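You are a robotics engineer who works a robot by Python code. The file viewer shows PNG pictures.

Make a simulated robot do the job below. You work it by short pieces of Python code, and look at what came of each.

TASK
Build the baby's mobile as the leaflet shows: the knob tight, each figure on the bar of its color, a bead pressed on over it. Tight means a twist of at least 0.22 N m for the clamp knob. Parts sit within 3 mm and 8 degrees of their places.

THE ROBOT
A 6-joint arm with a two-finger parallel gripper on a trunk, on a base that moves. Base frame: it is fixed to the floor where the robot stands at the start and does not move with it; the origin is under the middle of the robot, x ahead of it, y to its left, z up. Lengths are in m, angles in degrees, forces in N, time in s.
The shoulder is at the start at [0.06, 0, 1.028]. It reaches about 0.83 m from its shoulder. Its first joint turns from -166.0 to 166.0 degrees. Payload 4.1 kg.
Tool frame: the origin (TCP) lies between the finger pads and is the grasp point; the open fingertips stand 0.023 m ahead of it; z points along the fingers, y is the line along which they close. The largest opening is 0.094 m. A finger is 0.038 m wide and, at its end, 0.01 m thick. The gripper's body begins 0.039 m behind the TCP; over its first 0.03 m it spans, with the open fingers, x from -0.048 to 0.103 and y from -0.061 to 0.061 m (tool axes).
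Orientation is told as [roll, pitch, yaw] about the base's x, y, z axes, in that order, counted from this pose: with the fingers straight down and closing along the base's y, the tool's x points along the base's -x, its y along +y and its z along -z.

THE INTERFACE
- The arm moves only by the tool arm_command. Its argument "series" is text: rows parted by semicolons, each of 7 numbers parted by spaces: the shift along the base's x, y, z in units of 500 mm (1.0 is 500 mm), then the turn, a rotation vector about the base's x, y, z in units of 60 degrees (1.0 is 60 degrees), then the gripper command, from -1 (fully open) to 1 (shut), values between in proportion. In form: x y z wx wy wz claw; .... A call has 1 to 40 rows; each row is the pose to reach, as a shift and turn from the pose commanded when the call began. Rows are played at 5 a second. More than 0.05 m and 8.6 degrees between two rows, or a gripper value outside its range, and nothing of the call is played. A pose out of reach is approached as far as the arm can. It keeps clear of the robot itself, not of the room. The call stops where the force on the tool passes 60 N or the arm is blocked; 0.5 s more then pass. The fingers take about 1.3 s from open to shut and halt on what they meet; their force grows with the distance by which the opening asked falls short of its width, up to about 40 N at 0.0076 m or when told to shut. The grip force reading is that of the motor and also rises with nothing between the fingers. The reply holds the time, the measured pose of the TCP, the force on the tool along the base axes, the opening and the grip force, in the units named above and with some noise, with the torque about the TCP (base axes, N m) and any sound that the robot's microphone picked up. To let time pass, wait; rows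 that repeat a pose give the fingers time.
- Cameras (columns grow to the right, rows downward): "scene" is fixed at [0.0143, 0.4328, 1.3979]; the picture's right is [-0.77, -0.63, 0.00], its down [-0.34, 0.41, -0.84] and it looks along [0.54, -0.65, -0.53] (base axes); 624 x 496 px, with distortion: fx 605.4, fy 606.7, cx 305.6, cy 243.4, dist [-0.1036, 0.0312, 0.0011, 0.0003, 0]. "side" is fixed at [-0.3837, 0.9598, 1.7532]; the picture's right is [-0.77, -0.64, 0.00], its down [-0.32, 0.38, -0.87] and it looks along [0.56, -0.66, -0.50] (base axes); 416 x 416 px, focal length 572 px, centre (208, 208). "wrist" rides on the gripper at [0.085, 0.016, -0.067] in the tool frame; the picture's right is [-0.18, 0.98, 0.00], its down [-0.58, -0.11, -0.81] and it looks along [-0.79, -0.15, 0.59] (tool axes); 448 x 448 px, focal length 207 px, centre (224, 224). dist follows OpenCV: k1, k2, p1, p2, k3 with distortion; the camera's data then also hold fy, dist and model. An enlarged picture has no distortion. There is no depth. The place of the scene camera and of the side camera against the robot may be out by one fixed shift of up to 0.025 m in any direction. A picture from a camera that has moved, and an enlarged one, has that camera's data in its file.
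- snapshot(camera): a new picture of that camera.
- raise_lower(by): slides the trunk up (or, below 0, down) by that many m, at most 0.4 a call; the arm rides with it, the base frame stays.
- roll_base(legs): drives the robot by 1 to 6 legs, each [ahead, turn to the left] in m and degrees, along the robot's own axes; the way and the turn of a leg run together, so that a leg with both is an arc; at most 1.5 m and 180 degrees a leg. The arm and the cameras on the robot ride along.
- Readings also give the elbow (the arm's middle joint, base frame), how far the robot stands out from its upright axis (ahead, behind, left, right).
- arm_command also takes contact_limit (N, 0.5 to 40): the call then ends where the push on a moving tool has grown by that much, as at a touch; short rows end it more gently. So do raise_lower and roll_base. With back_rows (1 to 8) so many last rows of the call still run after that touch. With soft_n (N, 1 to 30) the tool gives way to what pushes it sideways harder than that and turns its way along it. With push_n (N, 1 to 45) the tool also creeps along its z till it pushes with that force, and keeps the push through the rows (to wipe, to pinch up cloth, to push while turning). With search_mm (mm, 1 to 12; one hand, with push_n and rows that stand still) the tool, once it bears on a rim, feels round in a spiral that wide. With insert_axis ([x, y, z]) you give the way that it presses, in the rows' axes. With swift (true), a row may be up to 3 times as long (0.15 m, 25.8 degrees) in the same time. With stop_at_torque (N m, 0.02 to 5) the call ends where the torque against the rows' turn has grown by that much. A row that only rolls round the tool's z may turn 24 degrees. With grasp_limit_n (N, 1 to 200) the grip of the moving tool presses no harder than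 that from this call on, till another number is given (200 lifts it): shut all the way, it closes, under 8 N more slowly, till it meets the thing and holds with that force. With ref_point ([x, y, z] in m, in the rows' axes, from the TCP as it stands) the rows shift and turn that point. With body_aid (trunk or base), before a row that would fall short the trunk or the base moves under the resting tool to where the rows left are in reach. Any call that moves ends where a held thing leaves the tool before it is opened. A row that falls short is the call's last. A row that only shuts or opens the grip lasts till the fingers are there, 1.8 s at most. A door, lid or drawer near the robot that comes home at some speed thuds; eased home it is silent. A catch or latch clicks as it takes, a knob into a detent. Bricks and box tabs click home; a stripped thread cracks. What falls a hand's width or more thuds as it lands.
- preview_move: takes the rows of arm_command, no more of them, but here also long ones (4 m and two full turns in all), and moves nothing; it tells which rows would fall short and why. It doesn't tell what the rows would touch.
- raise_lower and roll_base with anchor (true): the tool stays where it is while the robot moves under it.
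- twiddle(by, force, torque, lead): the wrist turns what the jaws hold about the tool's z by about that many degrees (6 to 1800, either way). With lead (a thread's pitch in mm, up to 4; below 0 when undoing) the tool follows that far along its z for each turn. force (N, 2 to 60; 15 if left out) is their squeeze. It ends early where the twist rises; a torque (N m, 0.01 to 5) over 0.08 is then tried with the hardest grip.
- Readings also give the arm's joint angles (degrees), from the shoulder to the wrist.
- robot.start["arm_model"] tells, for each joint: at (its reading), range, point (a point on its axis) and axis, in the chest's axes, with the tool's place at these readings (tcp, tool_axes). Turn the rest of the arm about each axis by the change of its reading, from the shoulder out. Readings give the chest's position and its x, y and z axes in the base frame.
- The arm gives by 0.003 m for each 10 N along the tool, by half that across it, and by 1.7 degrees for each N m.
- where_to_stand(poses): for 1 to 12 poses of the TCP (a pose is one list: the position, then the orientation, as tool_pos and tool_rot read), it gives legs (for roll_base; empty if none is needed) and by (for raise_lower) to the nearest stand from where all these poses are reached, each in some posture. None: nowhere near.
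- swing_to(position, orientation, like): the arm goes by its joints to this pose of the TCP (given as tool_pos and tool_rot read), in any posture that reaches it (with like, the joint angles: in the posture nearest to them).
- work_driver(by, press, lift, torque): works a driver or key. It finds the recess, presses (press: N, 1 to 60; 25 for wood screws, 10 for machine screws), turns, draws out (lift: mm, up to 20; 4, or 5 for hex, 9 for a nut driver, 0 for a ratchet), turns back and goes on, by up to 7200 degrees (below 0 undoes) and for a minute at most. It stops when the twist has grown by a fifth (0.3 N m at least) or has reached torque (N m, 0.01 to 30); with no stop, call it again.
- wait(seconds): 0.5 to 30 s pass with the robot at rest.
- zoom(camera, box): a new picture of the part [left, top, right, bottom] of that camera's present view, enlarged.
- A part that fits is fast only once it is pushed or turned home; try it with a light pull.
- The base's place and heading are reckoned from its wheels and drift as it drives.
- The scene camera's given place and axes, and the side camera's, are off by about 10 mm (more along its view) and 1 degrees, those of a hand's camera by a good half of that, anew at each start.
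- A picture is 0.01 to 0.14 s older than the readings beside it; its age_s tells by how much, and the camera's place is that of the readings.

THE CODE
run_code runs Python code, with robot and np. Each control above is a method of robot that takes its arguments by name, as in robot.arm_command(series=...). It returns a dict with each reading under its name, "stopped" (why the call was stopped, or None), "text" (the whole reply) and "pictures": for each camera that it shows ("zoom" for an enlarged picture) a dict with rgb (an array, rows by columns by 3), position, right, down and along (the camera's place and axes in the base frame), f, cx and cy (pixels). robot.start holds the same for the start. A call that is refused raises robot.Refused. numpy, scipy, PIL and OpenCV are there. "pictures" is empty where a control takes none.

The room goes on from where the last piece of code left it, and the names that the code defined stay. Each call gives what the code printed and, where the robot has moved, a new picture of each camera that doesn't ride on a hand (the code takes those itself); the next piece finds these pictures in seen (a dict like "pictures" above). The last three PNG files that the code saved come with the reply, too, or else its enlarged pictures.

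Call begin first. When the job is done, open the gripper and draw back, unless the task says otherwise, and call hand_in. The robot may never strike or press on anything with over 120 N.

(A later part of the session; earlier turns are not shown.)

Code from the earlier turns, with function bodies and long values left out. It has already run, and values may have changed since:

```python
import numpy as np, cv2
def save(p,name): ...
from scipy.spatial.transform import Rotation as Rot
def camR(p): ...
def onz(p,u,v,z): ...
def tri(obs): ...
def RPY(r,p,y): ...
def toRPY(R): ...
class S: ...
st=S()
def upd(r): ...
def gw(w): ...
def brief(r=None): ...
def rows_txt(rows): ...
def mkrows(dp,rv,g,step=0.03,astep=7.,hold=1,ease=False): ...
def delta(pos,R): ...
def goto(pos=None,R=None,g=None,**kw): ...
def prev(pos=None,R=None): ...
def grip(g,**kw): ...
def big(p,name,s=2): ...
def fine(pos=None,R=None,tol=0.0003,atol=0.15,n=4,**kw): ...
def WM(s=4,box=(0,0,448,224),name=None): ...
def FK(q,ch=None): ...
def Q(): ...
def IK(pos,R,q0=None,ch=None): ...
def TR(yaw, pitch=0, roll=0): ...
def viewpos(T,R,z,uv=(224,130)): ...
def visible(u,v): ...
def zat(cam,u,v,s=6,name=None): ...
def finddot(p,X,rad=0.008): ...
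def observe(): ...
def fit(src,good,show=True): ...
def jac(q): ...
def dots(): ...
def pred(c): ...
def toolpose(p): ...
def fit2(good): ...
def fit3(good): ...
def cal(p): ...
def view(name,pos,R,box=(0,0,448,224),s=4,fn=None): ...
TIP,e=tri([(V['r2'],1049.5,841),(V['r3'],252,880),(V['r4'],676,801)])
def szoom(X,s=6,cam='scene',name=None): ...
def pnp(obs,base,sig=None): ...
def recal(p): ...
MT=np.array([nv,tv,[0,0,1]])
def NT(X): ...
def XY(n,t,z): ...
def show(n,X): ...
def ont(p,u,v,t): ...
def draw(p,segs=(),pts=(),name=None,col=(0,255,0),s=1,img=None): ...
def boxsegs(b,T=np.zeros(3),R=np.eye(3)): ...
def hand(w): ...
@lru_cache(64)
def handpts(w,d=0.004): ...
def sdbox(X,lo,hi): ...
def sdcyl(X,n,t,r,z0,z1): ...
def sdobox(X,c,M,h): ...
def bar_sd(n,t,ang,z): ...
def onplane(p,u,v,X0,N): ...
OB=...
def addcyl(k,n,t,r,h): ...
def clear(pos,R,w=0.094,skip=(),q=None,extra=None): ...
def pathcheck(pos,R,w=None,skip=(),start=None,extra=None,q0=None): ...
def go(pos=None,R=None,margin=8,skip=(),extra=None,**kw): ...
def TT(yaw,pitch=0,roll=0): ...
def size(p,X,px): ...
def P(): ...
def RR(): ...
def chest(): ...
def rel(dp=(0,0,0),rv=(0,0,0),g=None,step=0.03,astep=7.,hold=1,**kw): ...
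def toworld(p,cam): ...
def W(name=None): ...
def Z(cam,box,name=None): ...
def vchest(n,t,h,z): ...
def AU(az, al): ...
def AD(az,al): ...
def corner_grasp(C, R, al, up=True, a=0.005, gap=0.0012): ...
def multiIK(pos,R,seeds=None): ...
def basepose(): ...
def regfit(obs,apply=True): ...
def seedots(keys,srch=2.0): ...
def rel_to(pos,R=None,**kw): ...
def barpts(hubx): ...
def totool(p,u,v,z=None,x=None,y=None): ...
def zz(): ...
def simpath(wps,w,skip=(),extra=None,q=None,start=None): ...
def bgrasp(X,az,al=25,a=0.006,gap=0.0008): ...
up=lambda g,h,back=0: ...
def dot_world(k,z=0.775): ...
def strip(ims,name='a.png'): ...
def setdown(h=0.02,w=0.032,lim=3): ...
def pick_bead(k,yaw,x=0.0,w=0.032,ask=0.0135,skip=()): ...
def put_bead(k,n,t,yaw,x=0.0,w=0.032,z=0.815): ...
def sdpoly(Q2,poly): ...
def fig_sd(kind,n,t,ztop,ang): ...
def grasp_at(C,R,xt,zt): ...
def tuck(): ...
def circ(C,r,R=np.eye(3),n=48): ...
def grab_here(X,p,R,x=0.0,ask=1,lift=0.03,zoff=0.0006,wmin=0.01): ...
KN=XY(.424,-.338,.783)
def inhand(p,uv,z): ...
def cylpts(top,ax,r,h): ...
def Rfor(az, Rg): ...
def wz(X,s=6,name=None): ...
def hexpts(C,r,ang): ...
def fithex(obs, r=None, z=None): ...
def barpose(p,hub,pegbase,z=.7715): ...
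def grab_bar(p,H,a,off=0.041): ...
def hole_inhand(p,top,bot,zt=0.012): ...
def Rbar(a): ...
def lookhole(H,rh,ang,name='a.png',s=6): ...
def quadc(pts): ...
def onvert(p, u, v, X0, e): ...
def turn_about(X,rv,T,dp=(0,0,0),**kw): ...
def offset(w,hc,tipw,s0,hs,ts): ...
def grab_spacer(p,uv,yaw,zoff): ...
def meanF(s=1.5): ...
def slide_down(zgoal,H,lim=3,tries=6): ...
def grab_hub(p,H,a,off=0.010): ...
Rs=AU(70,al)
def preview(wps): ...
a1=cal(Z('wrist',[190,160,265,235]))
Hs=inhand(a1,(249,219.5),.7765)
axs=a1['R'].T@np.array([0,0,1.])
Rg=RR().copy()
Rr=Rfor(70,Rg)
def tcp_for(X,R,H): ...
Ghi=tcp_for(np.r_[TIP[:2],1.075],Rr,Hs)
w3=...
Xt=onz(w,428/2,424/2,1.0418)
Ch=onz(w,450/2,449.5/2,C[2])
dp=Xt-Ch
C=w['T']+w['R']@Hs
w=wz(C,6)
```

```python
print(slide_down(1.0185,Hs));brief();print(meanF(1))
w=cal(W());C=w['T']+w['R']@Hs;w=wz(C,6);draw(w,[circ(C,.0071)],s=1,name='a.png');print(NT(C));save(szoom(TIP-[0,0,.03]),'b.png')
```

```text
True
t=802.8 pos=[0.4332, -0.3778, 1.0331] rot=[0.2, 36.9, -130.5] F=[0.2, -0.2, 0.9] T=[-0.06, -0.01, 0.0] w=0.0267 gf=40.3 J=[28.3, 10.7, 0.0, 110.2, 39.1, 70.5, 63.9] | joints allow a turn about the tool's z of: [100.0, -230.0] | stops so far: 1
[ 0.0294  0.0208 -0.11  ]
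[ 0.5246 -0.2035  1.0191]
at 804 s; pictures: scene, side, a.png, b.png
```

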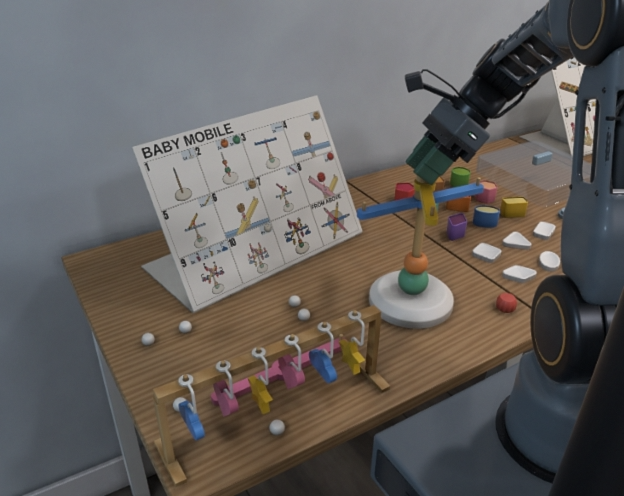

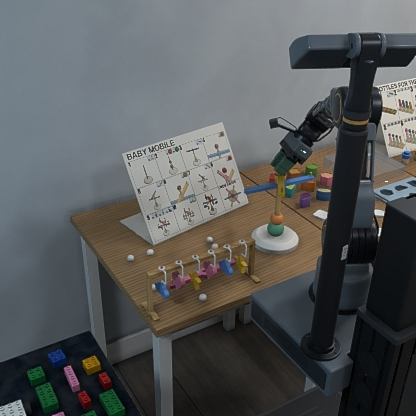

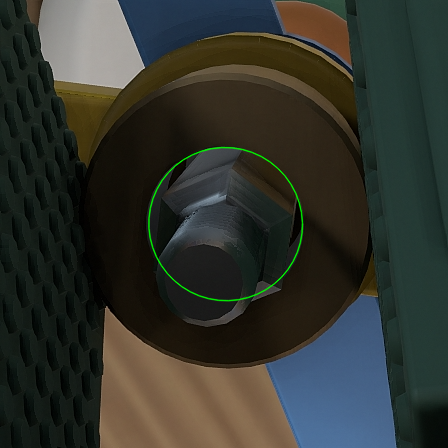

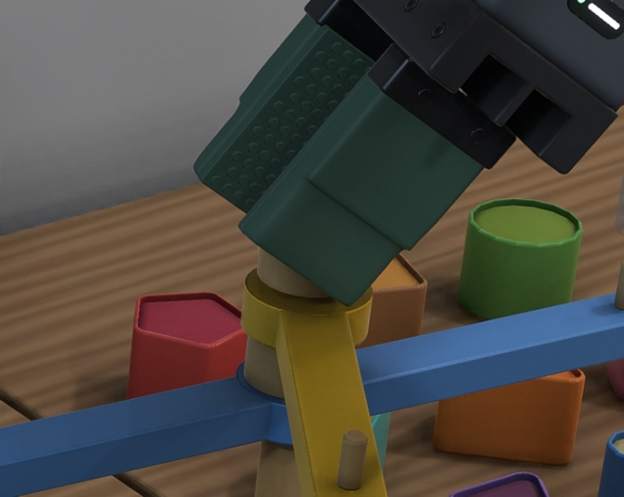

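```python
r=rel([0,0,-0.005],step=0.001,contact_limit=2.5);w=cal(W());print(bool(r['stopped']),NT(w['T']+w['R']@Hs))
rel([0,0,0.0005]);grip(gw(0.040));st.held=None
rel([0,0,0.065],step=0.008,hold=2)
OB['sp2']=lambda X:sdcyl(X,0.5236,-0.2028,.0135,1.0,1.0165)
save(szoom(TIP-[0,0,.03]),'a.png')
wk=[(XY(0.44,-0.28,1.11),TT(-90,10)),(XY(0.424,-0.338,1.10),TT(-60)),(XY(0.424,-0.338,0.83),TT(-60)),(XY(0.424,-0.338,0.787),TT(-60))]
q=simpath(wk,0.05,skip=['knob','table'])
```

```text
True [ 0.524  -0.2034  1.0165]
[ 0.44 -0.28  1.11] [ 33.  -1. 105.   8.  82.  55.] 0.0 [(29.4, 'rod', 'tip1'), (52.0, 'sp2', 'tip1'), (67.8, 'yellow', 'tip1')]
[ 0.424 -0.338  1.1  ] [ 38.  -1. 106.   0.  75.  22.] 0.0 [(87.4, 'rod', 'tip1'), (99.7, 'sp2', 'tip1'), (104.6, 'blue', 'tip1')]
[ 0.424 -0.338  0.83 ] [ 38.  26. 124.   0.  30.  22.] 0.0 [(27.5, 'blue', 'rail'), (54.5, 'rod', 'tip1'), (83.2, 'yellow', 'cam')]
[ 0.424 -0.338  0.787] [ 38.  33. 124.   0.  23.  22.] 0.0 [(31.2, 'blue', 'fore'), (48.2, 'rod', 'fin1'), (88.4, 'toys', 'rail')]
at 809 s; pictures: scene, side, a.png
```

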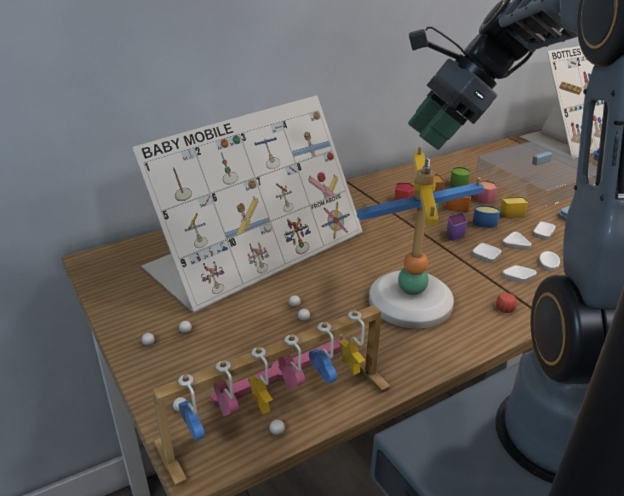

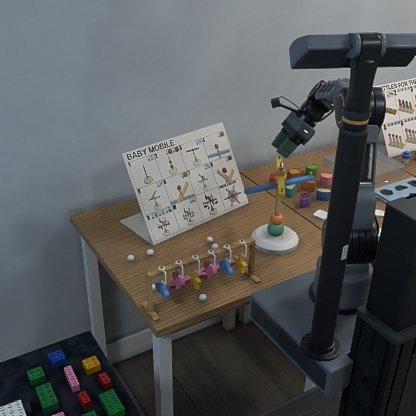

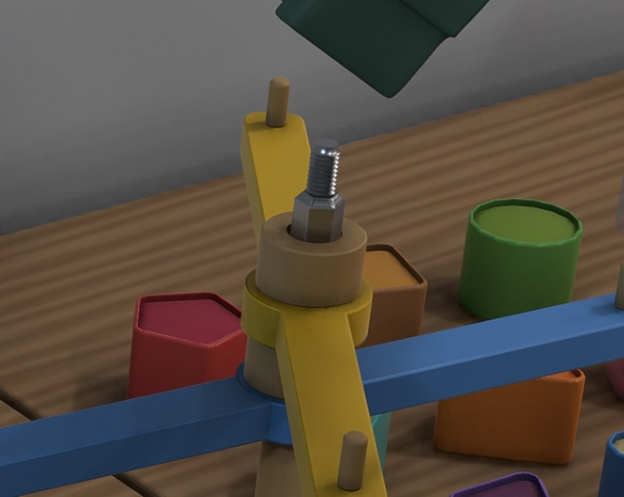

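```python
go(*wk[0],step=0.02,g=gw(0.05));go(*wk[1],step=0.02);go(XY(0.424,-0.338,0.835),TT(-60),step=0.02,hold=2)
w=wz(np.r_[KN[:2],.78],4);draw(w,[circ(np.r_[KN[:2],.783],.017)],s=2,name='a.png');save(szoom(KN),'b.png');brief()
```

```text
t=815.7 pos=[0.2921, -0.4656, 0.8361] rot=[-0.2, -0.2, -80.7] F=[-0.02, 0.34, 0.1] T=[-0.01, -0.02, 0.03] w=0.0496 gf=0.1 J=[37.7, 24.8, 0.0, 124.7, -0.6, 30.4, 22.6] | joints allow a turn about the tool's z of: [150.0, -190.0] | stops so far: 1
at 816 s; pictures: scene, side, a.png, b.png
```

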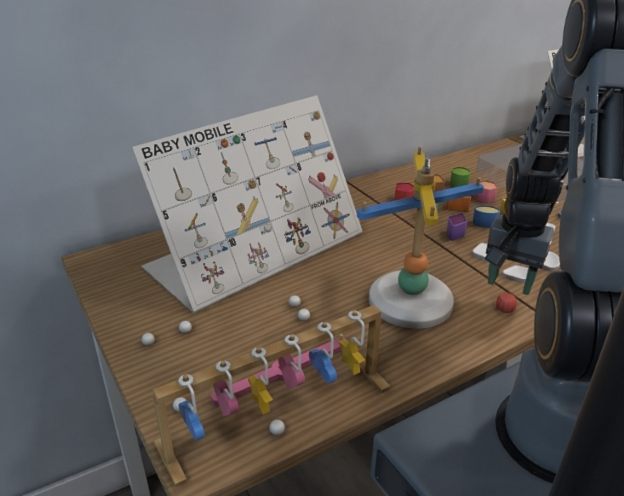

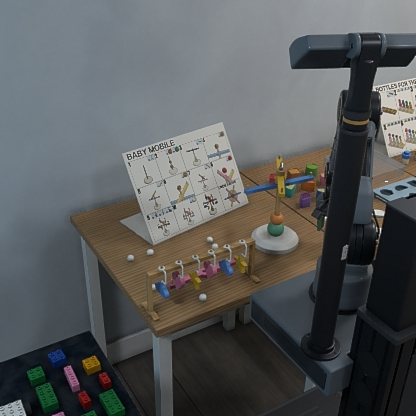

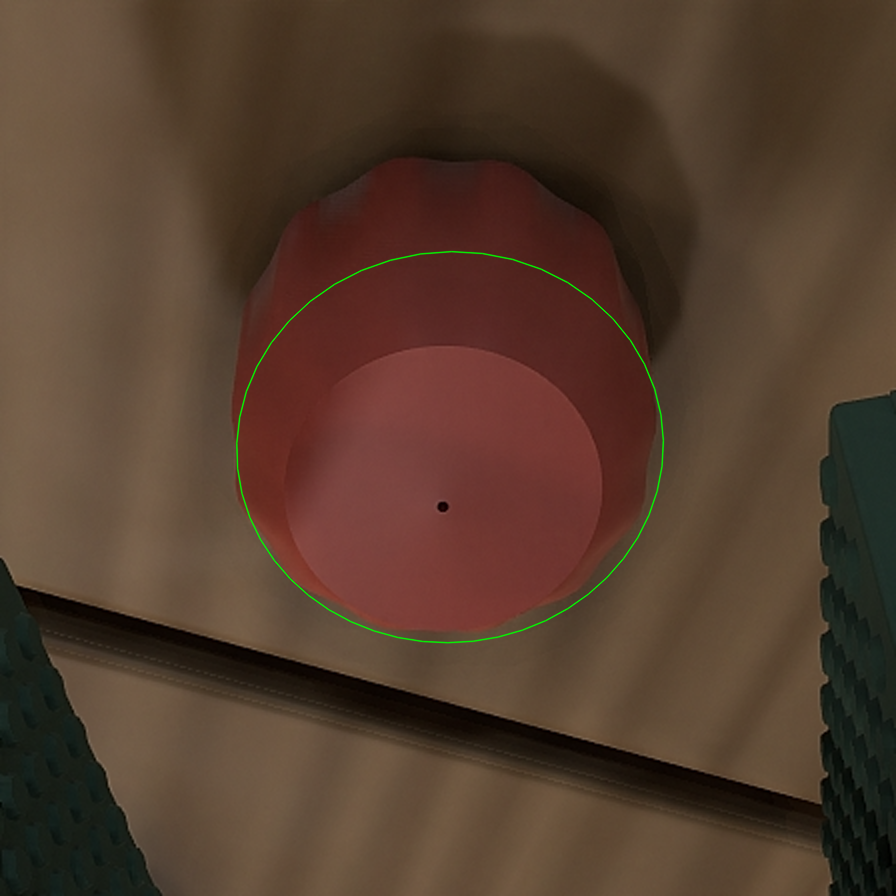

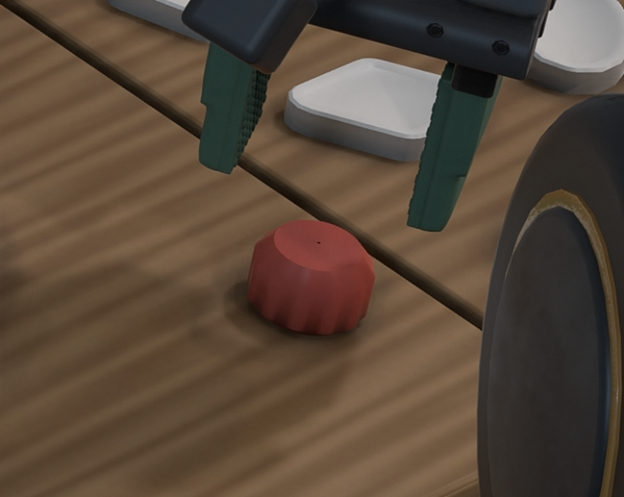

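```python
s0=szoom(KN)
show('tri',tri([(w,443/2,507/2),(s0,318.5,242.5)]))
F_=onz(w,447/2,159/2,0.7605);u=w['position']-F_;u[2]=0;u/=np.linalg.norm(u);Xk=F_-u*0.0166;print(NT(Xk))
for z in (.783,.785,.787): print(z,NT(onz(w,443/2,507/2,z)))
draw(w,[circ(np.r_[Xk[:2],z],r_) for z,r_ in((.7605,.017),(.778,.017),(.784,.012))],s=2,name='a.png')
```

```text
tri [ 0.4246 -0.3431  0.7814] [[-3.4, 2.4], [-2.3, 0.3]]
[ 0.4253 -0.3409  0.7605]
0.783 [ 0.4247 -0.3415  0.783 ]
0.785 [ 0.4242 -0.3403  0.785 ]
0.787 [ 0.4238 -0.339   0.787 ]
at 816 s; pictures: a.png
```

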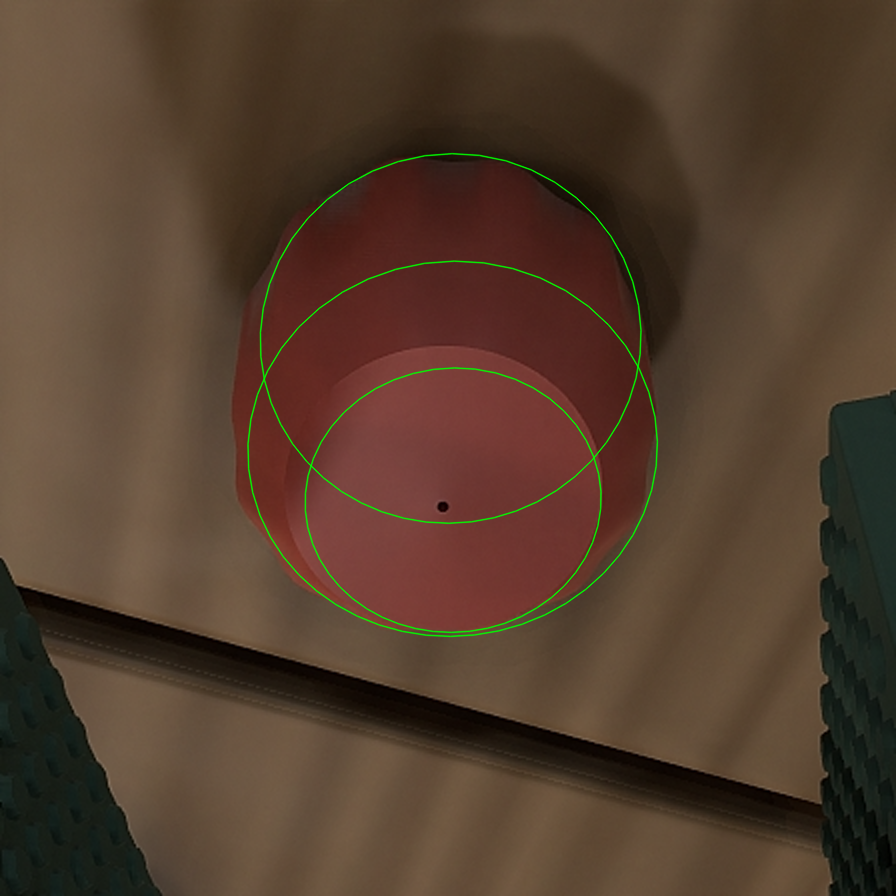

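```python
Xk=onz(w,443/2,507/2,.783)
G=np.r_[Xk[:2],0];dp=G-w['T']
rel([dp[0],dp[1],0.81-w['T'][2]],step=0.008,hold=1);rel([0,0,0.787-0.81],step=0.003,contact_limit=3,hold=2)
r=grip(1);print(r['width'],r['grip_force'],NT(P()))
ka=cal(Z('wrist',[170,150,282,262]));rel([0,0,0.03],step=0.008,hold=1);kb=cal(Z('wrist',[170,150,282,262]));strip([ka,kb],'a.png')
del OB['knob'];st.held=cylpts(np.array([0,0,.004]),np.array([0,0,-1.]),.0175,.023)
wk=[(XY(0.424,-0.338,1.10),TT(-60)),(XY(0.45,-0.2,1.12),TT(-30)),(XY(0.58,0.08,1.10),TT(0)),(XY(0.60,0.10,0.82),TT(0))]
simpath(wk,0.035,skip=['table'])
```

```text
0.0339 39.7 [ 0.4252 -0.3415  0.7871]
[ 0.424 -0.338  1.1  ] [ 38.  -1. 106.   0.  75.  22.] 0.0 [(28.7, 'blue', 'rail'), (64.1, 'rod', 'tip1'), (85.0, 'yellow', 'cam')]
[ 0.45 -0.2   1.12] [ 15.  -8. 110.   0.  78.  14.] 0.0 [(64.0, 'rod', 'tip1'), (84.2, 'sp2', 'tip1'), (89.2, 'yellow', 'tip1')]
[0.58 0.08 1.1 ] [-24.  21.  78.  -0.  81.  23.] 0.0 [(64.5, 'rod', 'tip-1'), (81.8, 'yellow', 'tip-1'), (84.3, 'sp2', 'tip-1')]
[0.6  0.1  0.82] [-25.  46.  90.  -0.  45.  24.] 0.0 [(40.9, 'fig2', 'cam'), (42.7, 'fig3', 'cam'), (50.6, 'fig1', 'cam')]
at 822 s; pictures: scene, side, a.png
```

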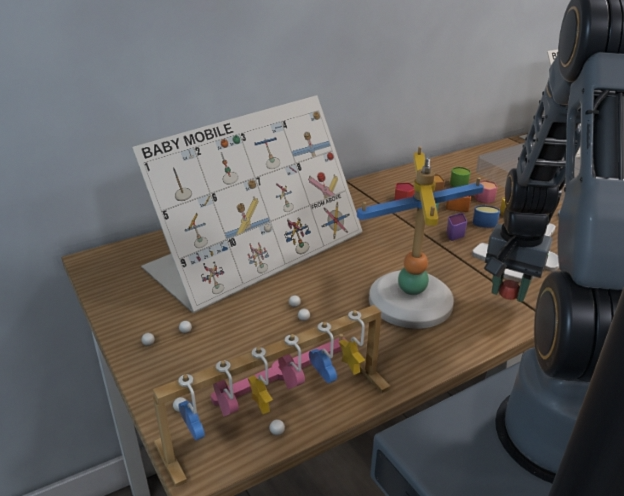

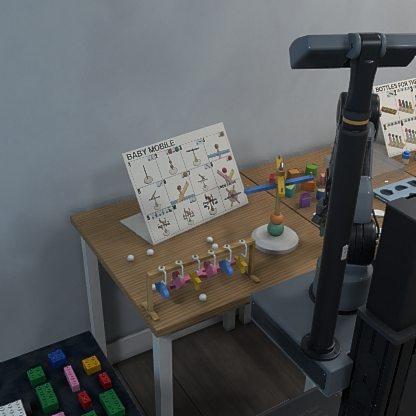

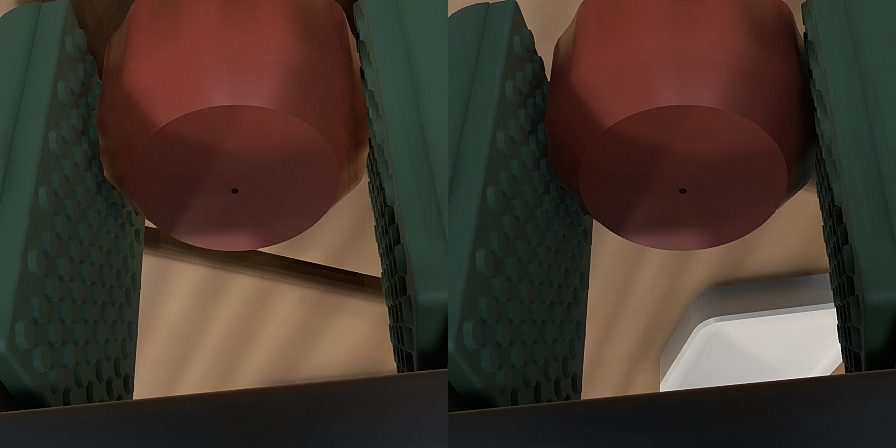

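```python
go(*wk[0],step=0.02);go(*wk[1],step=0.025);go(XY(0.57,0.15,1.08),TT(0),step=0.025);go(XY(0.585,0.19,0.80),TT(0),step=0.02,margin=5)
setdown(w=0.05);st.held=None;rel([0,0,0.045],step=0.008,hold=2)
KN=XY(0.585,0.19,.783);addcyl('knob',.585,.19,.0175,.023)
w=wz(KN,4);draw(w,pts=[KN],s=1,name='a.png')
# poses for pushing the pink hub away from the rack with shut fingers
for yaw in (90,-90):
  for roll in (25,30,35,40):
    Rp=Rot.from_rotvec(XY(0,1,0)*np.radians(roll)).as_matrix()@TT(yaw)
    H_,lab=handpts(0.0);Y=(H_@Rp.T)@MT.T;zmin=Y[:,2].min();tz=0.762-zmin
    m=(Y[:,2]+tz<0.7715)&(np.abs(Y[:,1])<.005);n0=0.4858-0.017-0.003-Y[m,0].max()
    G=XY(n0,0.0816,tz);q,e=IK(G,Rp)
    print(yaw,roll,NT(G),NT(Rp[:,2]),q.round(0),round(e,1),clear(G,Rp,0.0,skip=['table'],q=q)[:4])
```

```text
touch [0.584  0.1914 0.7872]
90 25 [0.4628 0.0816 0.7873] [-0.4226  0.     -0.9063] [-26.  44. 105.  13.  55. -74.] 0.0 [(-4.1, 'fig2', 'rail'), (3.4, 'pink', 'tip-1'), (4.1, 'fig1', 'rail'), (26.2, 'rack', 'rail')]
90 30 [0.4644 0.0816 0.7872] [-0.5   -0.    -0.866] [-25.  46. 101.  14.  61. -75.] 0.0 [(1.2, 'fig2', 'rail'), (2.9, 'pink', 'tip-1'), (9.6, 'fig1', 'rail'), (30.1, 'fig0', 'cam')]
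90 35 [0.4638 0.0816 0.7869] [-0.5736  0.     -0.8192] [-24.  49.  98.  15.  66. -76.] 0.0 [(4.2, 'pink', 'tip-1'), (5.8, 'fig2', 'rail'), (13.5, 'fig1', 'rail'), (30.1, 'fig0', 'cam')]
90 40 [0.4651 0.0816 0.7864] [-0.6428 -0.     -0.766 ] [-24.  52.  94.  16.  72. -77.] 0.0 [(4.0, 'pink', 'tip-1'), (12.3, 'fig2', 'rail'), (18.2, 'fig1', 'rail'), (30.0, 'fig0', 'cam')]
-90 25 [0.4628 0.0816 0.7873] [-0.4226  0.     -0.9063] [-26.  44. 105.  13.  55. 106.] 0.0 [(-4.1, 'fig2', 'rail'), (3.4, 'pink', 'tip1'), (4.1, 'fig1', 'rail'), (26.2, 'rack', 'rail')]
-90 30 [0.4644 0.0816 0.7872] [-0.5   -0.    -0.866] [-25.  46. 101.  14.  61. 105.] 0.0 [(1.2, 'fig2', 'rail'), (2.9, 'pink', 'tip1'), (9.6, 'fig1', 'rail'), (31.1, 'fig0', 'box')]
-90 35 [0.4638 0.0816 0.7869] [-0.5736  0.     -0.8192] [-24.  49.  98.  15.  66. 104.] 0.0 [(4.2, 'pink', 'tip1'), (5.8, 'fig2', 'rail'), (13.5, 'fig1', 'rail'), (34.7, 'fig0', 'box')]
-90 40 [0.4651 0.0816 0.7864] [-0.6428 -0.     -0.766 ] [-24.  52.  94.  16.  72. 103.] 0.0 [(4.0, 'pink', 'tip1'), (12.3, 'fig2', 'rail'), (18.2, 'fig1', 'rail'), (39.0, 'fig3', 'rail')]
at 840 s; pictures: scene, side, a.png
```

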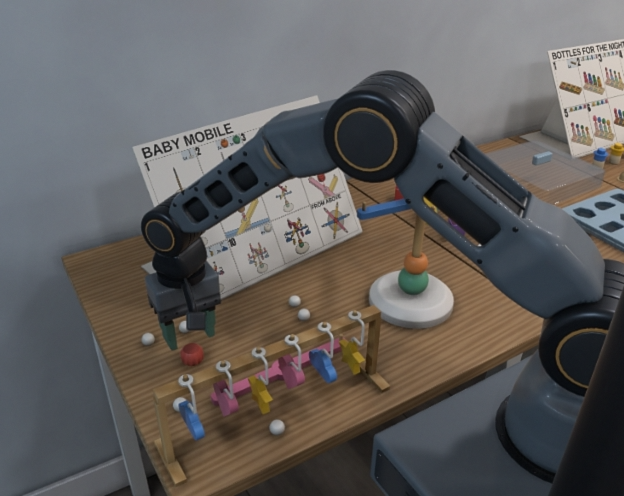

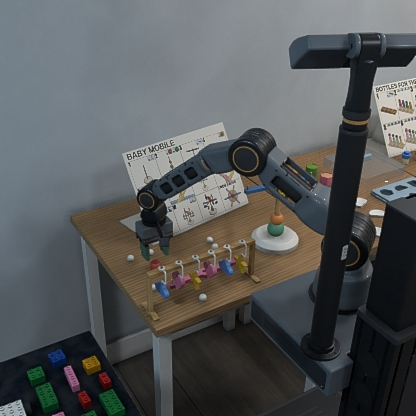

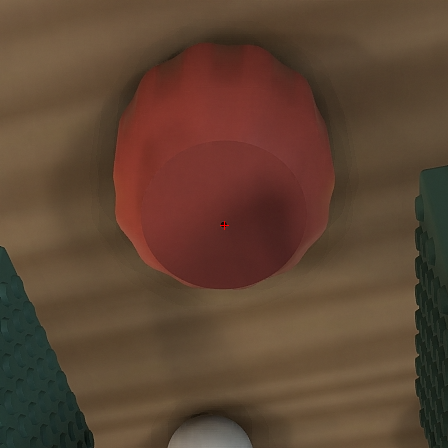

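```python
roll=42;Rp=Rot.from_rotvec(XY(0,1,0)*np.radians(roll)).as_matrix()@TT(91)
H_,lab=handpts(0.0);Y=(H_@Rp.T)@MT.T;zmin=Y[:,2].min();tz=0.763-zmin
m=(Y[:,2]+tz<0.7715)&(np.abs(Y[:,1])<.005);n0=0.4858-0.017-0.003-Y[m,0].max()
Gp=XY(n0,0.0816,tz);pre=Gp-Rp[:,2]*0.035+[0,0,.005]
wp=[(XY(0.58,0.15,0.90),TT(0)),(XY(0.57,0.10,0.90),TT(91)),(XY(0.54,0.0816,0.86),Rp),(pre,Rp),(Gp,Rp),(Gp+XY(0.03,0,0),Rp)]
simpath(wp[:5],0.0,skip=['table']);print(clear(*wp[5],0.0,skip=['pink'])[:3])
go(*wp[0],step=0.02);go(*wp[1],g=gw(0.001),step=0.02);go(*wp[2],step=0.015,astep=5);go(*wp[3],step=0.008,hold=2,margin=5)
brief();w=cal(W());Hp=XY(0.4858,0.0816,.7715);draw(w,[circ(Hp,.017)],s=2,name='a.png');w2_=wz(Hp,4);draw(w2_,[circ(Hp,.017),circ(Hp,.007)],s=2,name='b.png')
```

```text
[0.58 0.15 0.9 ] [-31.  38.  87.   0.  55.  30.] 0.0 [(30.1, 'fig4', 'cam'), (31.3, 'fig3', 'cam'), (36.3, 'knob', 'tip-1')]
[0.57 0.1  0.9 ] [-26.  33.  96.   0.  51. -65.] 0.0 [(68.3, 'fig3', 'cam'), (68.4, 'fig2', 'cam'), (71.1, 'fig1', 'cam')]
[0.54   0.0816 0.86  ] [-21.  54.  75.  13.  92. -75.] 0.0 [(63.3, 'blue', 'cam'), (68.4, 'fig2', 'tip1'), (68.8, 'fig1', 'tip1')]
[0.4916 0.0816 0.8183] [-22.  52.  88.  15.  81. -77.] 0.0 [(24.0, 'pink', 'tip-1'), (26.2, 'fig1', 'tip1'), (30.0, 'fig2', 'tip1')]
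[0.4682 0.0816 0.7873] [-23.  53.  92.  16.  75. -78.] 0.0 [(2.3, 'pink', 'tip-1'), (17.5, 'fig2', 'rail'), (22.7, 'fig1', 'fin1')]
[(3.0, 'table', 'tip-1'), (31.0, 'fig2', 'tip1'), (31.6, 'fig1', 'tip1')]
t=849.0 pos=[0.5034, -0.0995, 0.8191] rot=[42.2, -0.4, 69.7] F=[-0.3, 0.07, 0.17] T=[0.03, 0.02, -0.02] w=0.0 gf=27.4 J=[-22.4, 51.6, 0.0, 88.0, 14.9, 80.8, -76.4] | joints allow a turn about the tool's z of: [240.0, -90.0] | stops so far: 1
at 849 s; pictures: scene, side, a.png, b.png
```

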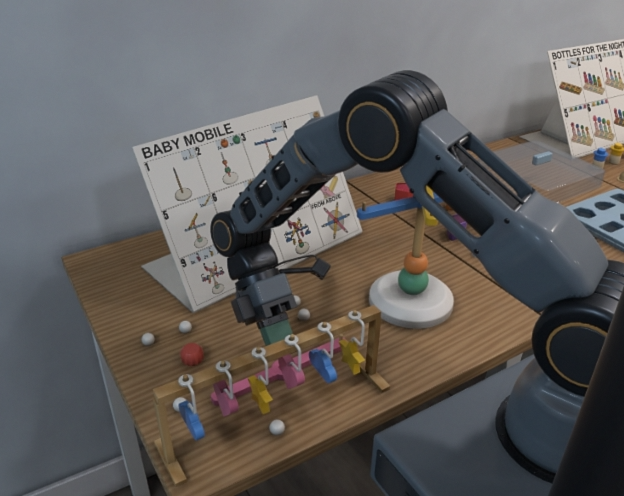

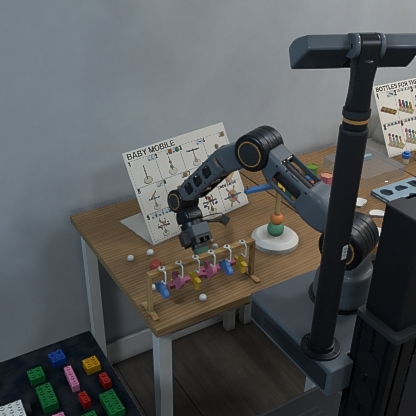

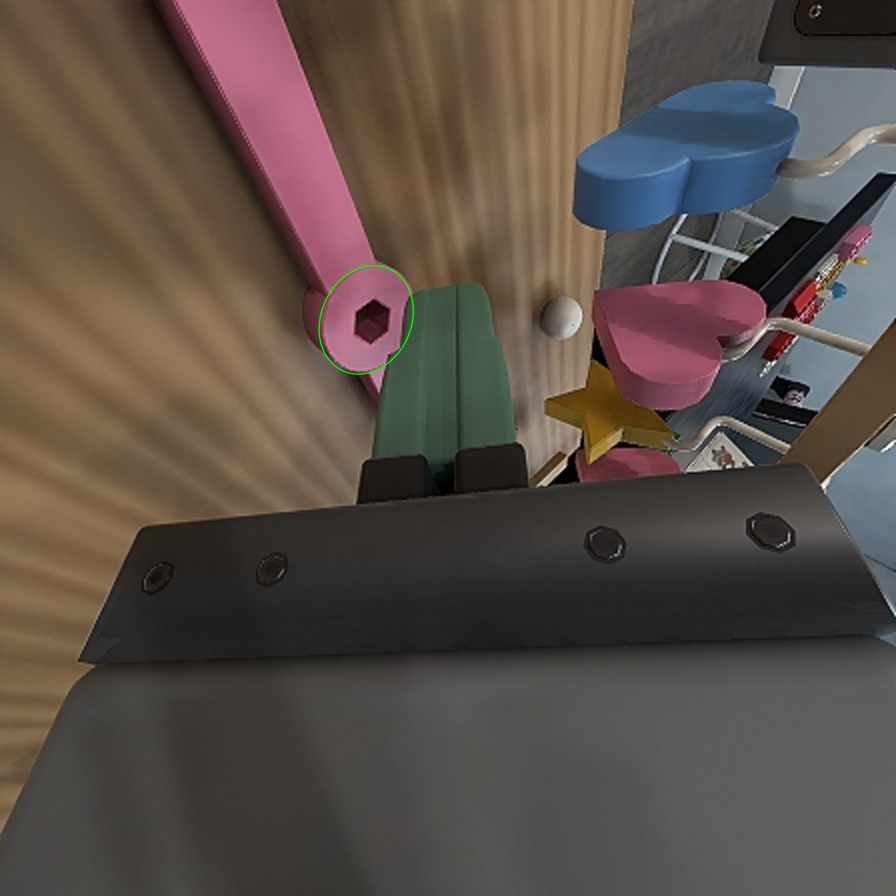

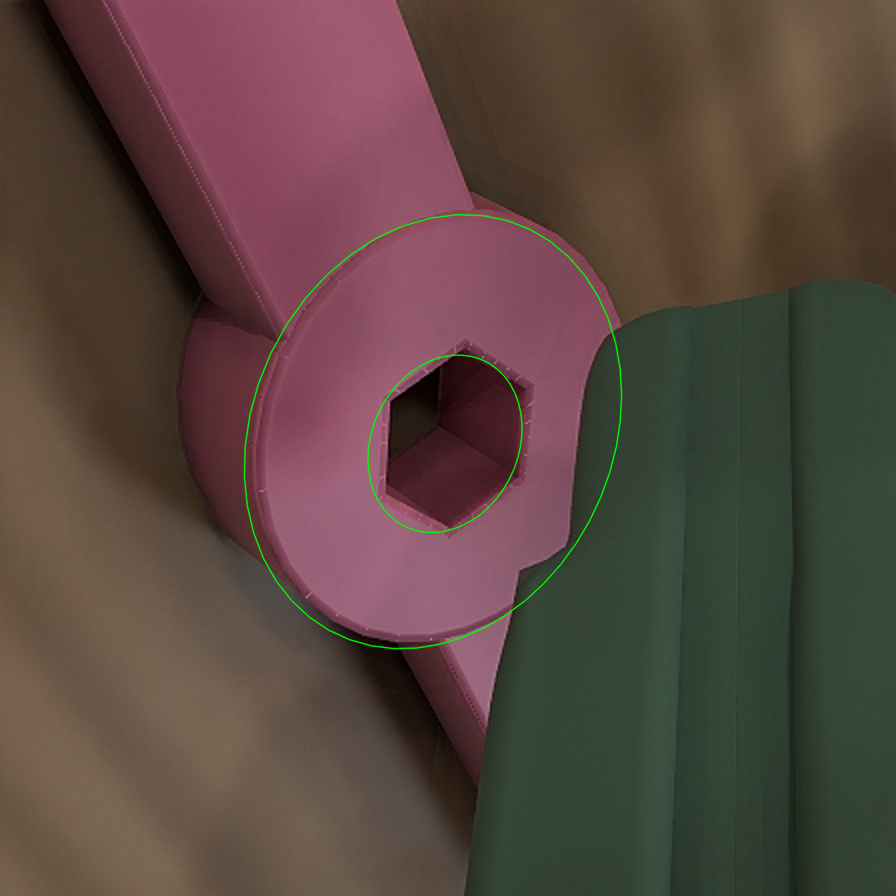

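```python
Hp=onz(w2_,457/2,437/2,.7715);print(NT(Hp))
sh=Hp-XY(0.4858,0.0816,.7715)+XY(-0.002,0,0)
dp=Gp+sh-w2_['T']
rel(dp*0.5+XY(-0.002,0,0.002),step=0.005,hold=0)
r=rel(dp*0.5-XY(-0.002,0,0.002),step=0.002,contact_limit=2.5,hold=1);brief()
a1=cal(W())
if not r['stopped']:
    r=rel(XY(0.036,0,0),step=0.002,contact_limit=5,hold=1);brief()
a2=cal(W());strip([a1,a2])
```

```text
[0.4848 0.0814 0.7715]
t=852.9 pos=[0.4782, -0.088, 0.7862] rot=[42.3, -0.5, 70.2] F=[0.4, 0.2, -0.5] T=[0.0, 0.03, -0.02] w=0.0 gf=27.3 J=[-23.8, 52.8, 0.0, 93.3, 15.9, 74.5, -77.6] | joints allow a turn about the tool's z of: [250.0, -90.0] | stops so far: 1
t=856.9 pos=[0.5121, -0.1014, 0.787] rot=[42.3, -0.4, 70.1] F=[0.4, 0.8, 0.7] T=[0.05, 0.0, 0.0] w=0.0 gf=27.0 J=[-22.2, 57.1, 0.0, 83.8, 14.5, 79.7, -77.1] | joints allow a turn about the tool's z of: [250.0, -90.0] | stops so far: 1
at 857 s; pictures: scene, side, a.png
```

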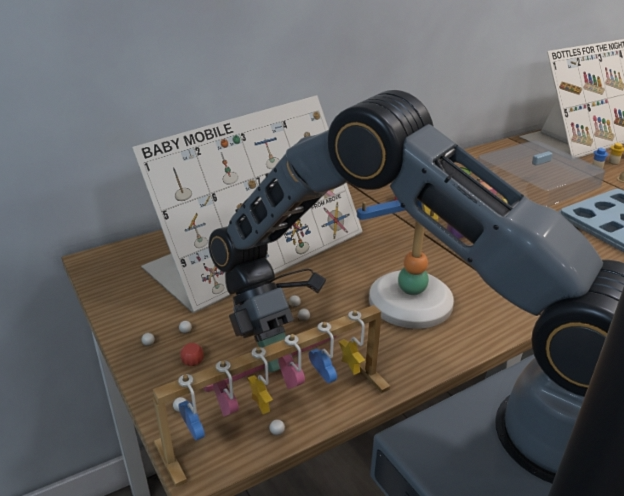

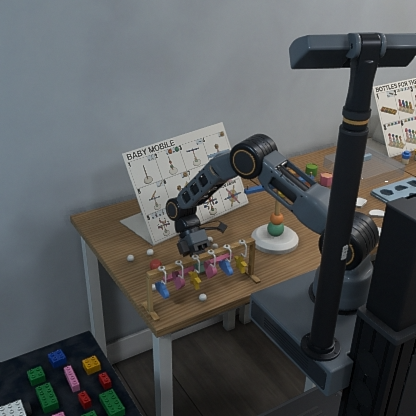

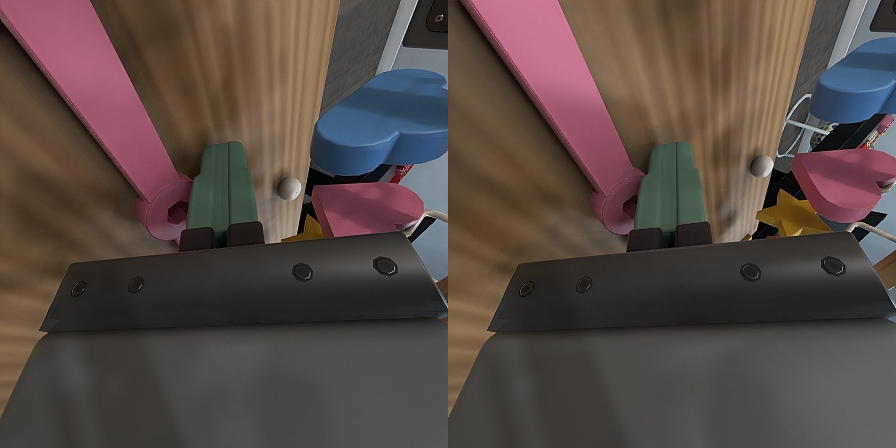

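```python
rel(XY(-0.004,0,0.001),step=0.002,hold=0);rel(-Rp[:,2]*0.03+[0,0,.015],step=0.008)
OB['pink']=bar_sd(0.515,0.0816,91.3,0.7605)
go(XY(0.52,0.0916,0.835),TT(91),step=0.01,astep=5,g=gw(0.048),hold=3)
p=cal(WM(4,(112,56,336,280),'a.png'));brief()
```

```text
t=861.8 pos=[0.5344, -0.1001, 0.8336] rot=[0.0, -0.2, 70.4] F=[-0.2, -0.28, -0.23] T=[0.0, -0.03, -0.03] w=0.0476 gf=0.1 J=[-28.0, 33.6, 0.0, 109.2, 0.3, 37.1, -63.6] | joints allow a turn about the tool's z of: [230.0, -110.0] | stops so far: 1
at 862 s; pictures: scene, side, a.png
```

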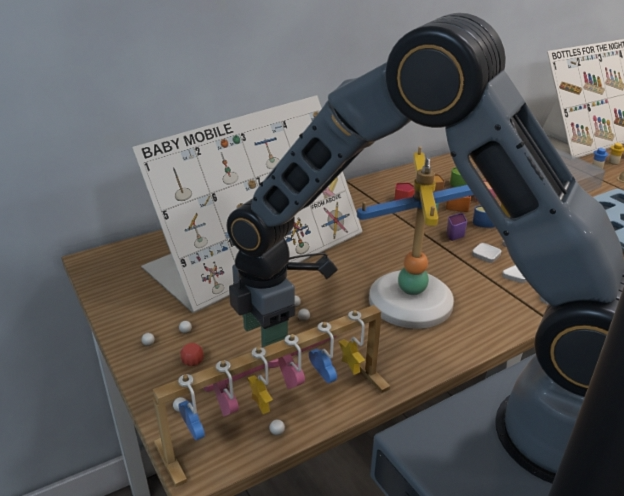

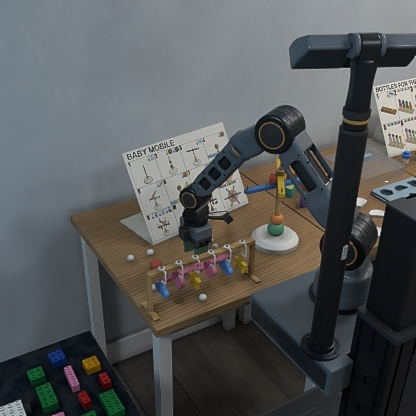

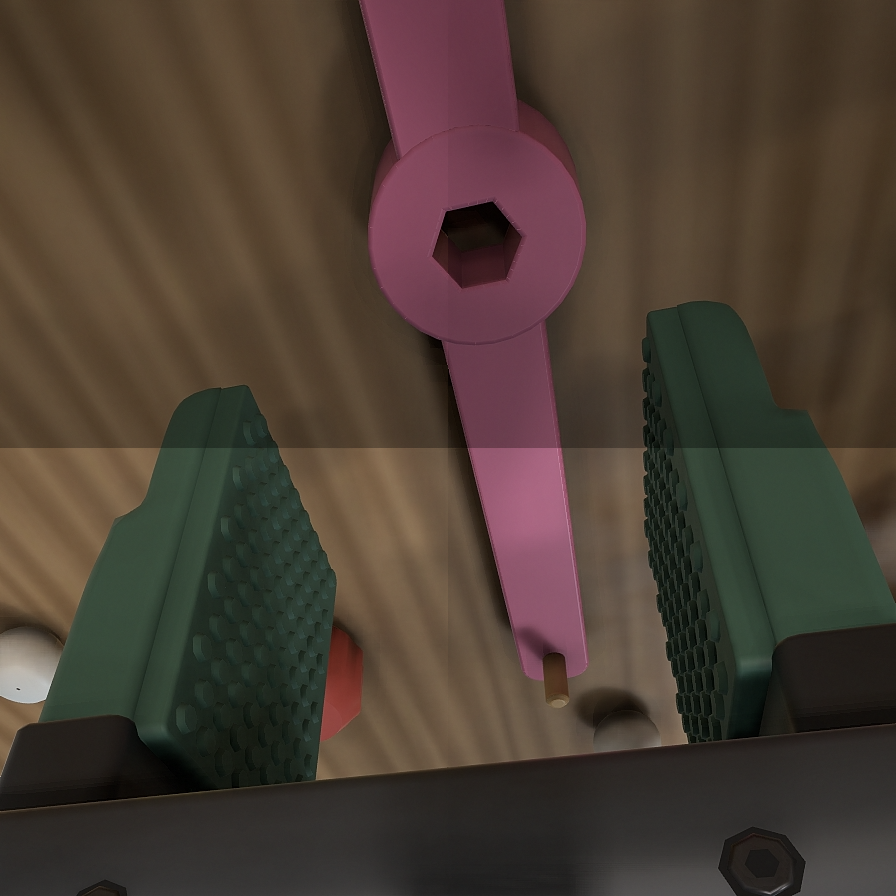

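```python
H,a,L=barpose(p,(478,245),(554,660));print(NT(H),a,L)
R=TT(a-180,0);G=np.r_[H[:2],0.7836]-R[:,0]*0.010
c=clear(G,R,0.048,skip=['table','pink'],q=Q());print(c[:4])
assert c[0][0]>8
pg,pg2=grab_hub(p,H,a);brief()
```

```text
[0.5173 0.0823 0.7715] -88.18956257772916 0.11024803762753946
[(21.9, 'fig1', 'rail'), (26.6, 'fig2', 'rail'), (34.0, 'fig3', 'motor'), (36.1, 'fig0', 'cam')]
grip 0.0337 39.8
t=869.7 pos=[0.53, -0.0982, 0.8255] rot=[0.0, 0.4, 70.7] F=[-0.02, -0.47, 0.02] T=[-0.01, 0.0, 0.01] w=0.0337 gf=40.4 J=[-28.6, 34.3, 0.0, 109.9, -0.6, 36.0, -62.7] | joints allow a turn about the tool's z of: [230.0, -110.0] | stops so far: 1
at 870 s; pictures: scene, side, a.png
```

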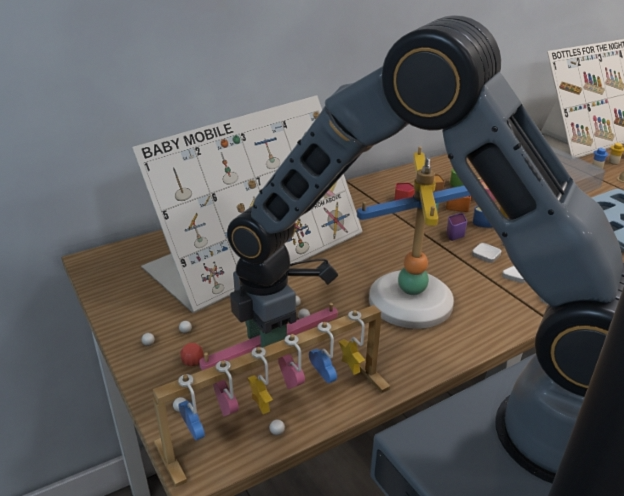

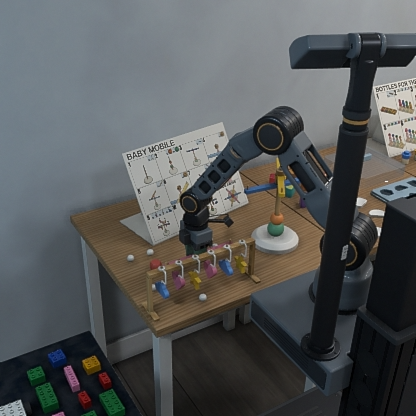

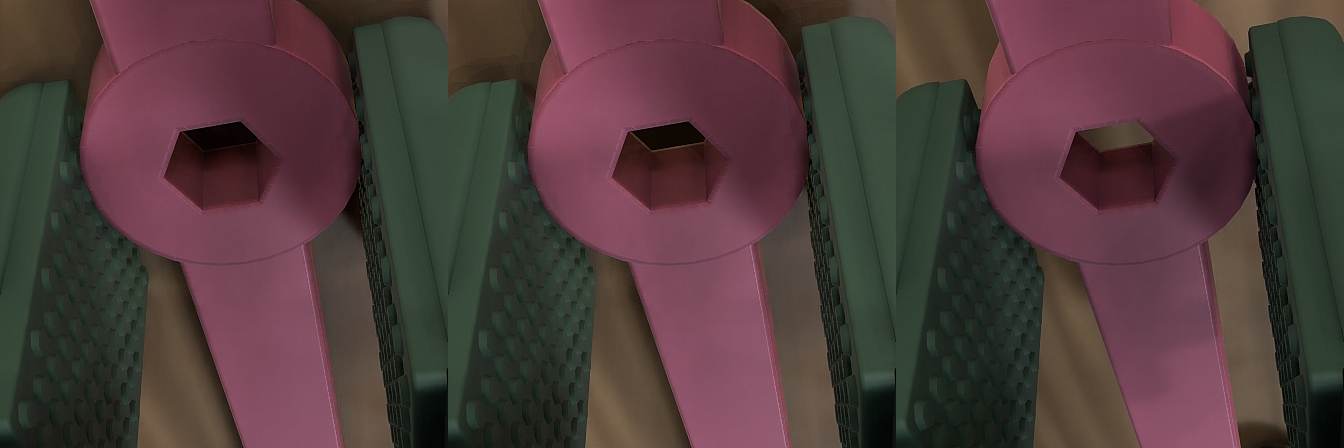

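```python
Hb,rh,ah=hole_inhand(pg2,[(182,131),(242,121),(279,160),(259,202),(203,210),(164,175)],[(204,152),(257,143)])
Rgrab=RR().copy()
del OB['pink']; st.held=barpts(Hb[0])-[0,0,.002]
R1=Rbar(24-180);print(NT(R1[:,0]))
G=np.r_[TIP[:2],1.078]-R1[:,0]*(Hb[0]+0.012)-R1[:,1]*0.030
wps=[(XY(0.53,0.11,0.90),RR()),(XY(0.53,0.11,1.09),RR()),(XY(0.53,-0.05,1.095),Rbar(-130)),(G+[0,0,.012],R1),(G,R1)]
simpath(wps,0.034)
for wp in wps: go(*wp,step=0.02,astep=5)
rel(hold=2);brief()
wq=wz(TIP,6);draw(wq,pts=[TIP],s=2,name='b.png')
```

```text
centre [ 9.151 -0.137 12.   ] r [7.07 7.13 6.99 7.22 7.16 7.11] flat normal (tool) deg 0.88
0.022 [[1.1, 0.3], [1.3, 0.2]]
0.023 [[0.4, 0.1], [0.5, 0.1]]
0.024 [[-0.4, -0.1], [-0.3, 0.1]]
[-0.9072 -0.4207  0.007 ]
[0.53 0.11 0.9 ] [-30.  28. 104.  -0.  48. -62.] 0.0 [(30.0, 'fig1', 'motor'), (30.0, 'fig2', 'rail'), (32.4, 'fig3', 'rail')]
[0.53 0.11 1.09] [-30.  15.  88.  -0.  77. -62.] 0.0 [(54.1, 'fig2', 'fin1'), (56.5, 'fig3', 'fin1'), (59.4, 'fig1', 'fin1')]
[ 0.53  -0.05   1.095] [ -9.   6.  99.  -0.  75. -42.] 0.0 [(88.9, 'blue', 'tip-1'), (117.3, 'rod', 'tip-1'), (121.6, 'sp2', 'tip-1')]
[ 0.5554 -0.2211  1.0899] [ 14.  12.  92.  -0.  76. -39.] 0.0 [(24.0, 'rod', 'tip1'), (50.4, 'sp2', 'tip1'), (66.5, 'yellow', 'tip-1')]
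[ 0.5554 -0.2211  1.0779] [ 14.  12.  94.  -0.  74. -39.] 0.0 [(12.0, 'rod', 'tip1'), (38.4, 'sp2', 'tip1'), (55.2, 'yellow', 'tip-1')]
t=879.1 pos=[0.4555, -0.403, 1.0784] rot=[-0.2, 0.4, 4.3] F=[0.07, -0.07, 0.21] T=[0.02, 0.01, 0.05] w=0.0337 gf=39.4 J=[14.0, 11.9, 0.0, 94.3, -0.4, 74.1, -39.2] | joints allow a turn about the tool's z of: [210.0, -130.0] | stops so far: 1
at 879 s; pictures: scene, side, b.png
```

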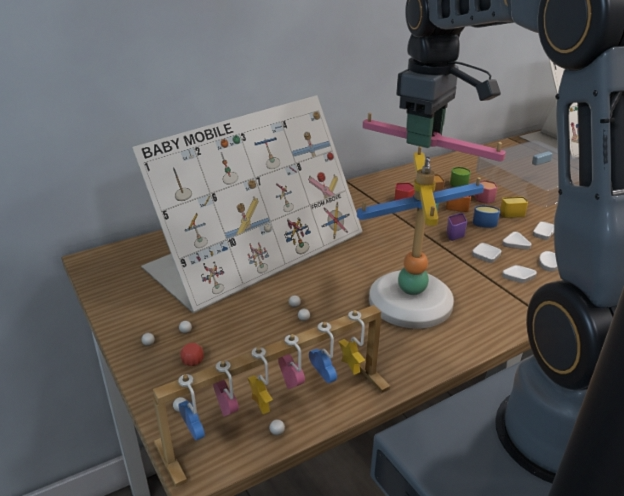

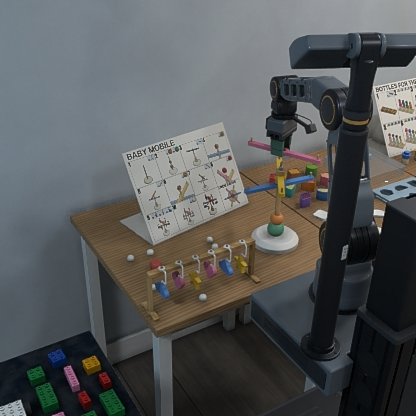

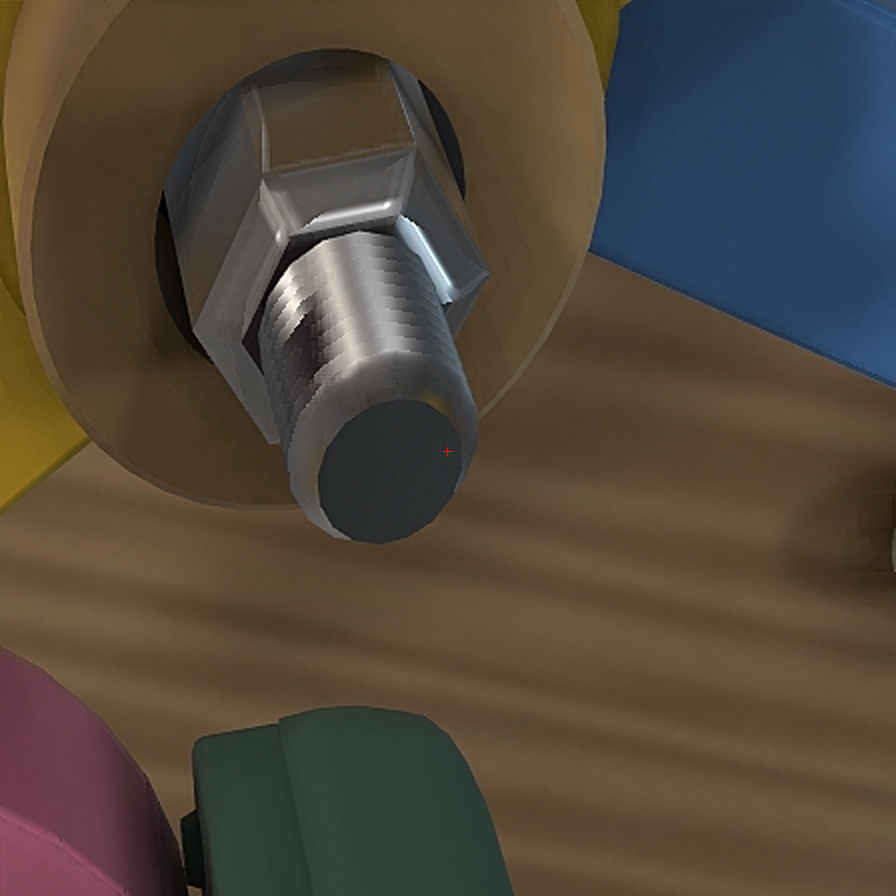

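```python
Xt=onz(wq,390/2,470.5/2,1.0415);print(NT(Xt))
cs=np.array([onz(wq,u/2,v/2,1.0265) for u,v in [(262,179),(415,148),(488,272),(195,330),(272,443)]])
d=np.array([NT(c-Xt) for c in cs])*1000;print(d.round(1))
e=[NT(cs[1]-cs[0]),NT(cs[2]-cs[1]),NT(cs[0]-cs[3]),NT(cs[3]-cs[4])];hx=np.mean([np.degrees(np.arctan2(v[1],v[0]))%60 for v in e]);print(hx)
v=NT(wq['R']@[np.cos(np.radians(ah)),np.sin(np.radians(ah)),0]);az=np.degrees(np.arctan2(v[1],v[0]));print('bar az',az, NT(wq['R'][:,2]))
Hw=wq['T']+wq['R']@Hb;dp=Xt-Hw;print(NT(dp))
dz=((hx-30)-(az%60));print('turn',dz)
rel([dp[0],dp[1],0],[0,0,np.clip(dz,-2,2)],step=0.008,hold=2)
rel([0,0,1.0425-Hw[2]],step=0.002,contact_limit=2.5,hold=2);brief()
w,C=lookhole(Hb,rh,ah);s0=szoom(TIP);draw(s0,[circ(C,.017)],pts=[TIP],s=1,name='b.png');print(NT(C))
```

```text
[ 0.5251 -0.2045  1.0415]
[[ -4.1  -5.6 -15. ]
 [ -6.7   0.4 -15. ]
 [ -3.    5.6 -15. ]
 [  2.4  -6.2 -15. ]
 [  6.2  -0.8 -15. ]]
54.57181917766901
bar az -155.8687847585191 [-0.0061 -0.0057 -1.    ]
[-0.0208  0.02   -0.0249]
turn 0.44060393618811133
t=883.4 pos=[0.4431, -0.3772, 1.0543] rot=[-0.1, 0.4, 4.8] F=[0.21, -0.37, -0.12] T=[0.03, -0.06, 0.03] w=0.0337 gf=40.1 J=[11.9, 8.6, 0.0, 102.9, -0.4, 68.8, -37.6] | joints allow a turn about the tool's z of: [210.0, -130.0] | stops so far: 1
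[ 0.5254 -0.2043  1.0416]
at 883 s; pictures: scene, side, a.png, b.png
```

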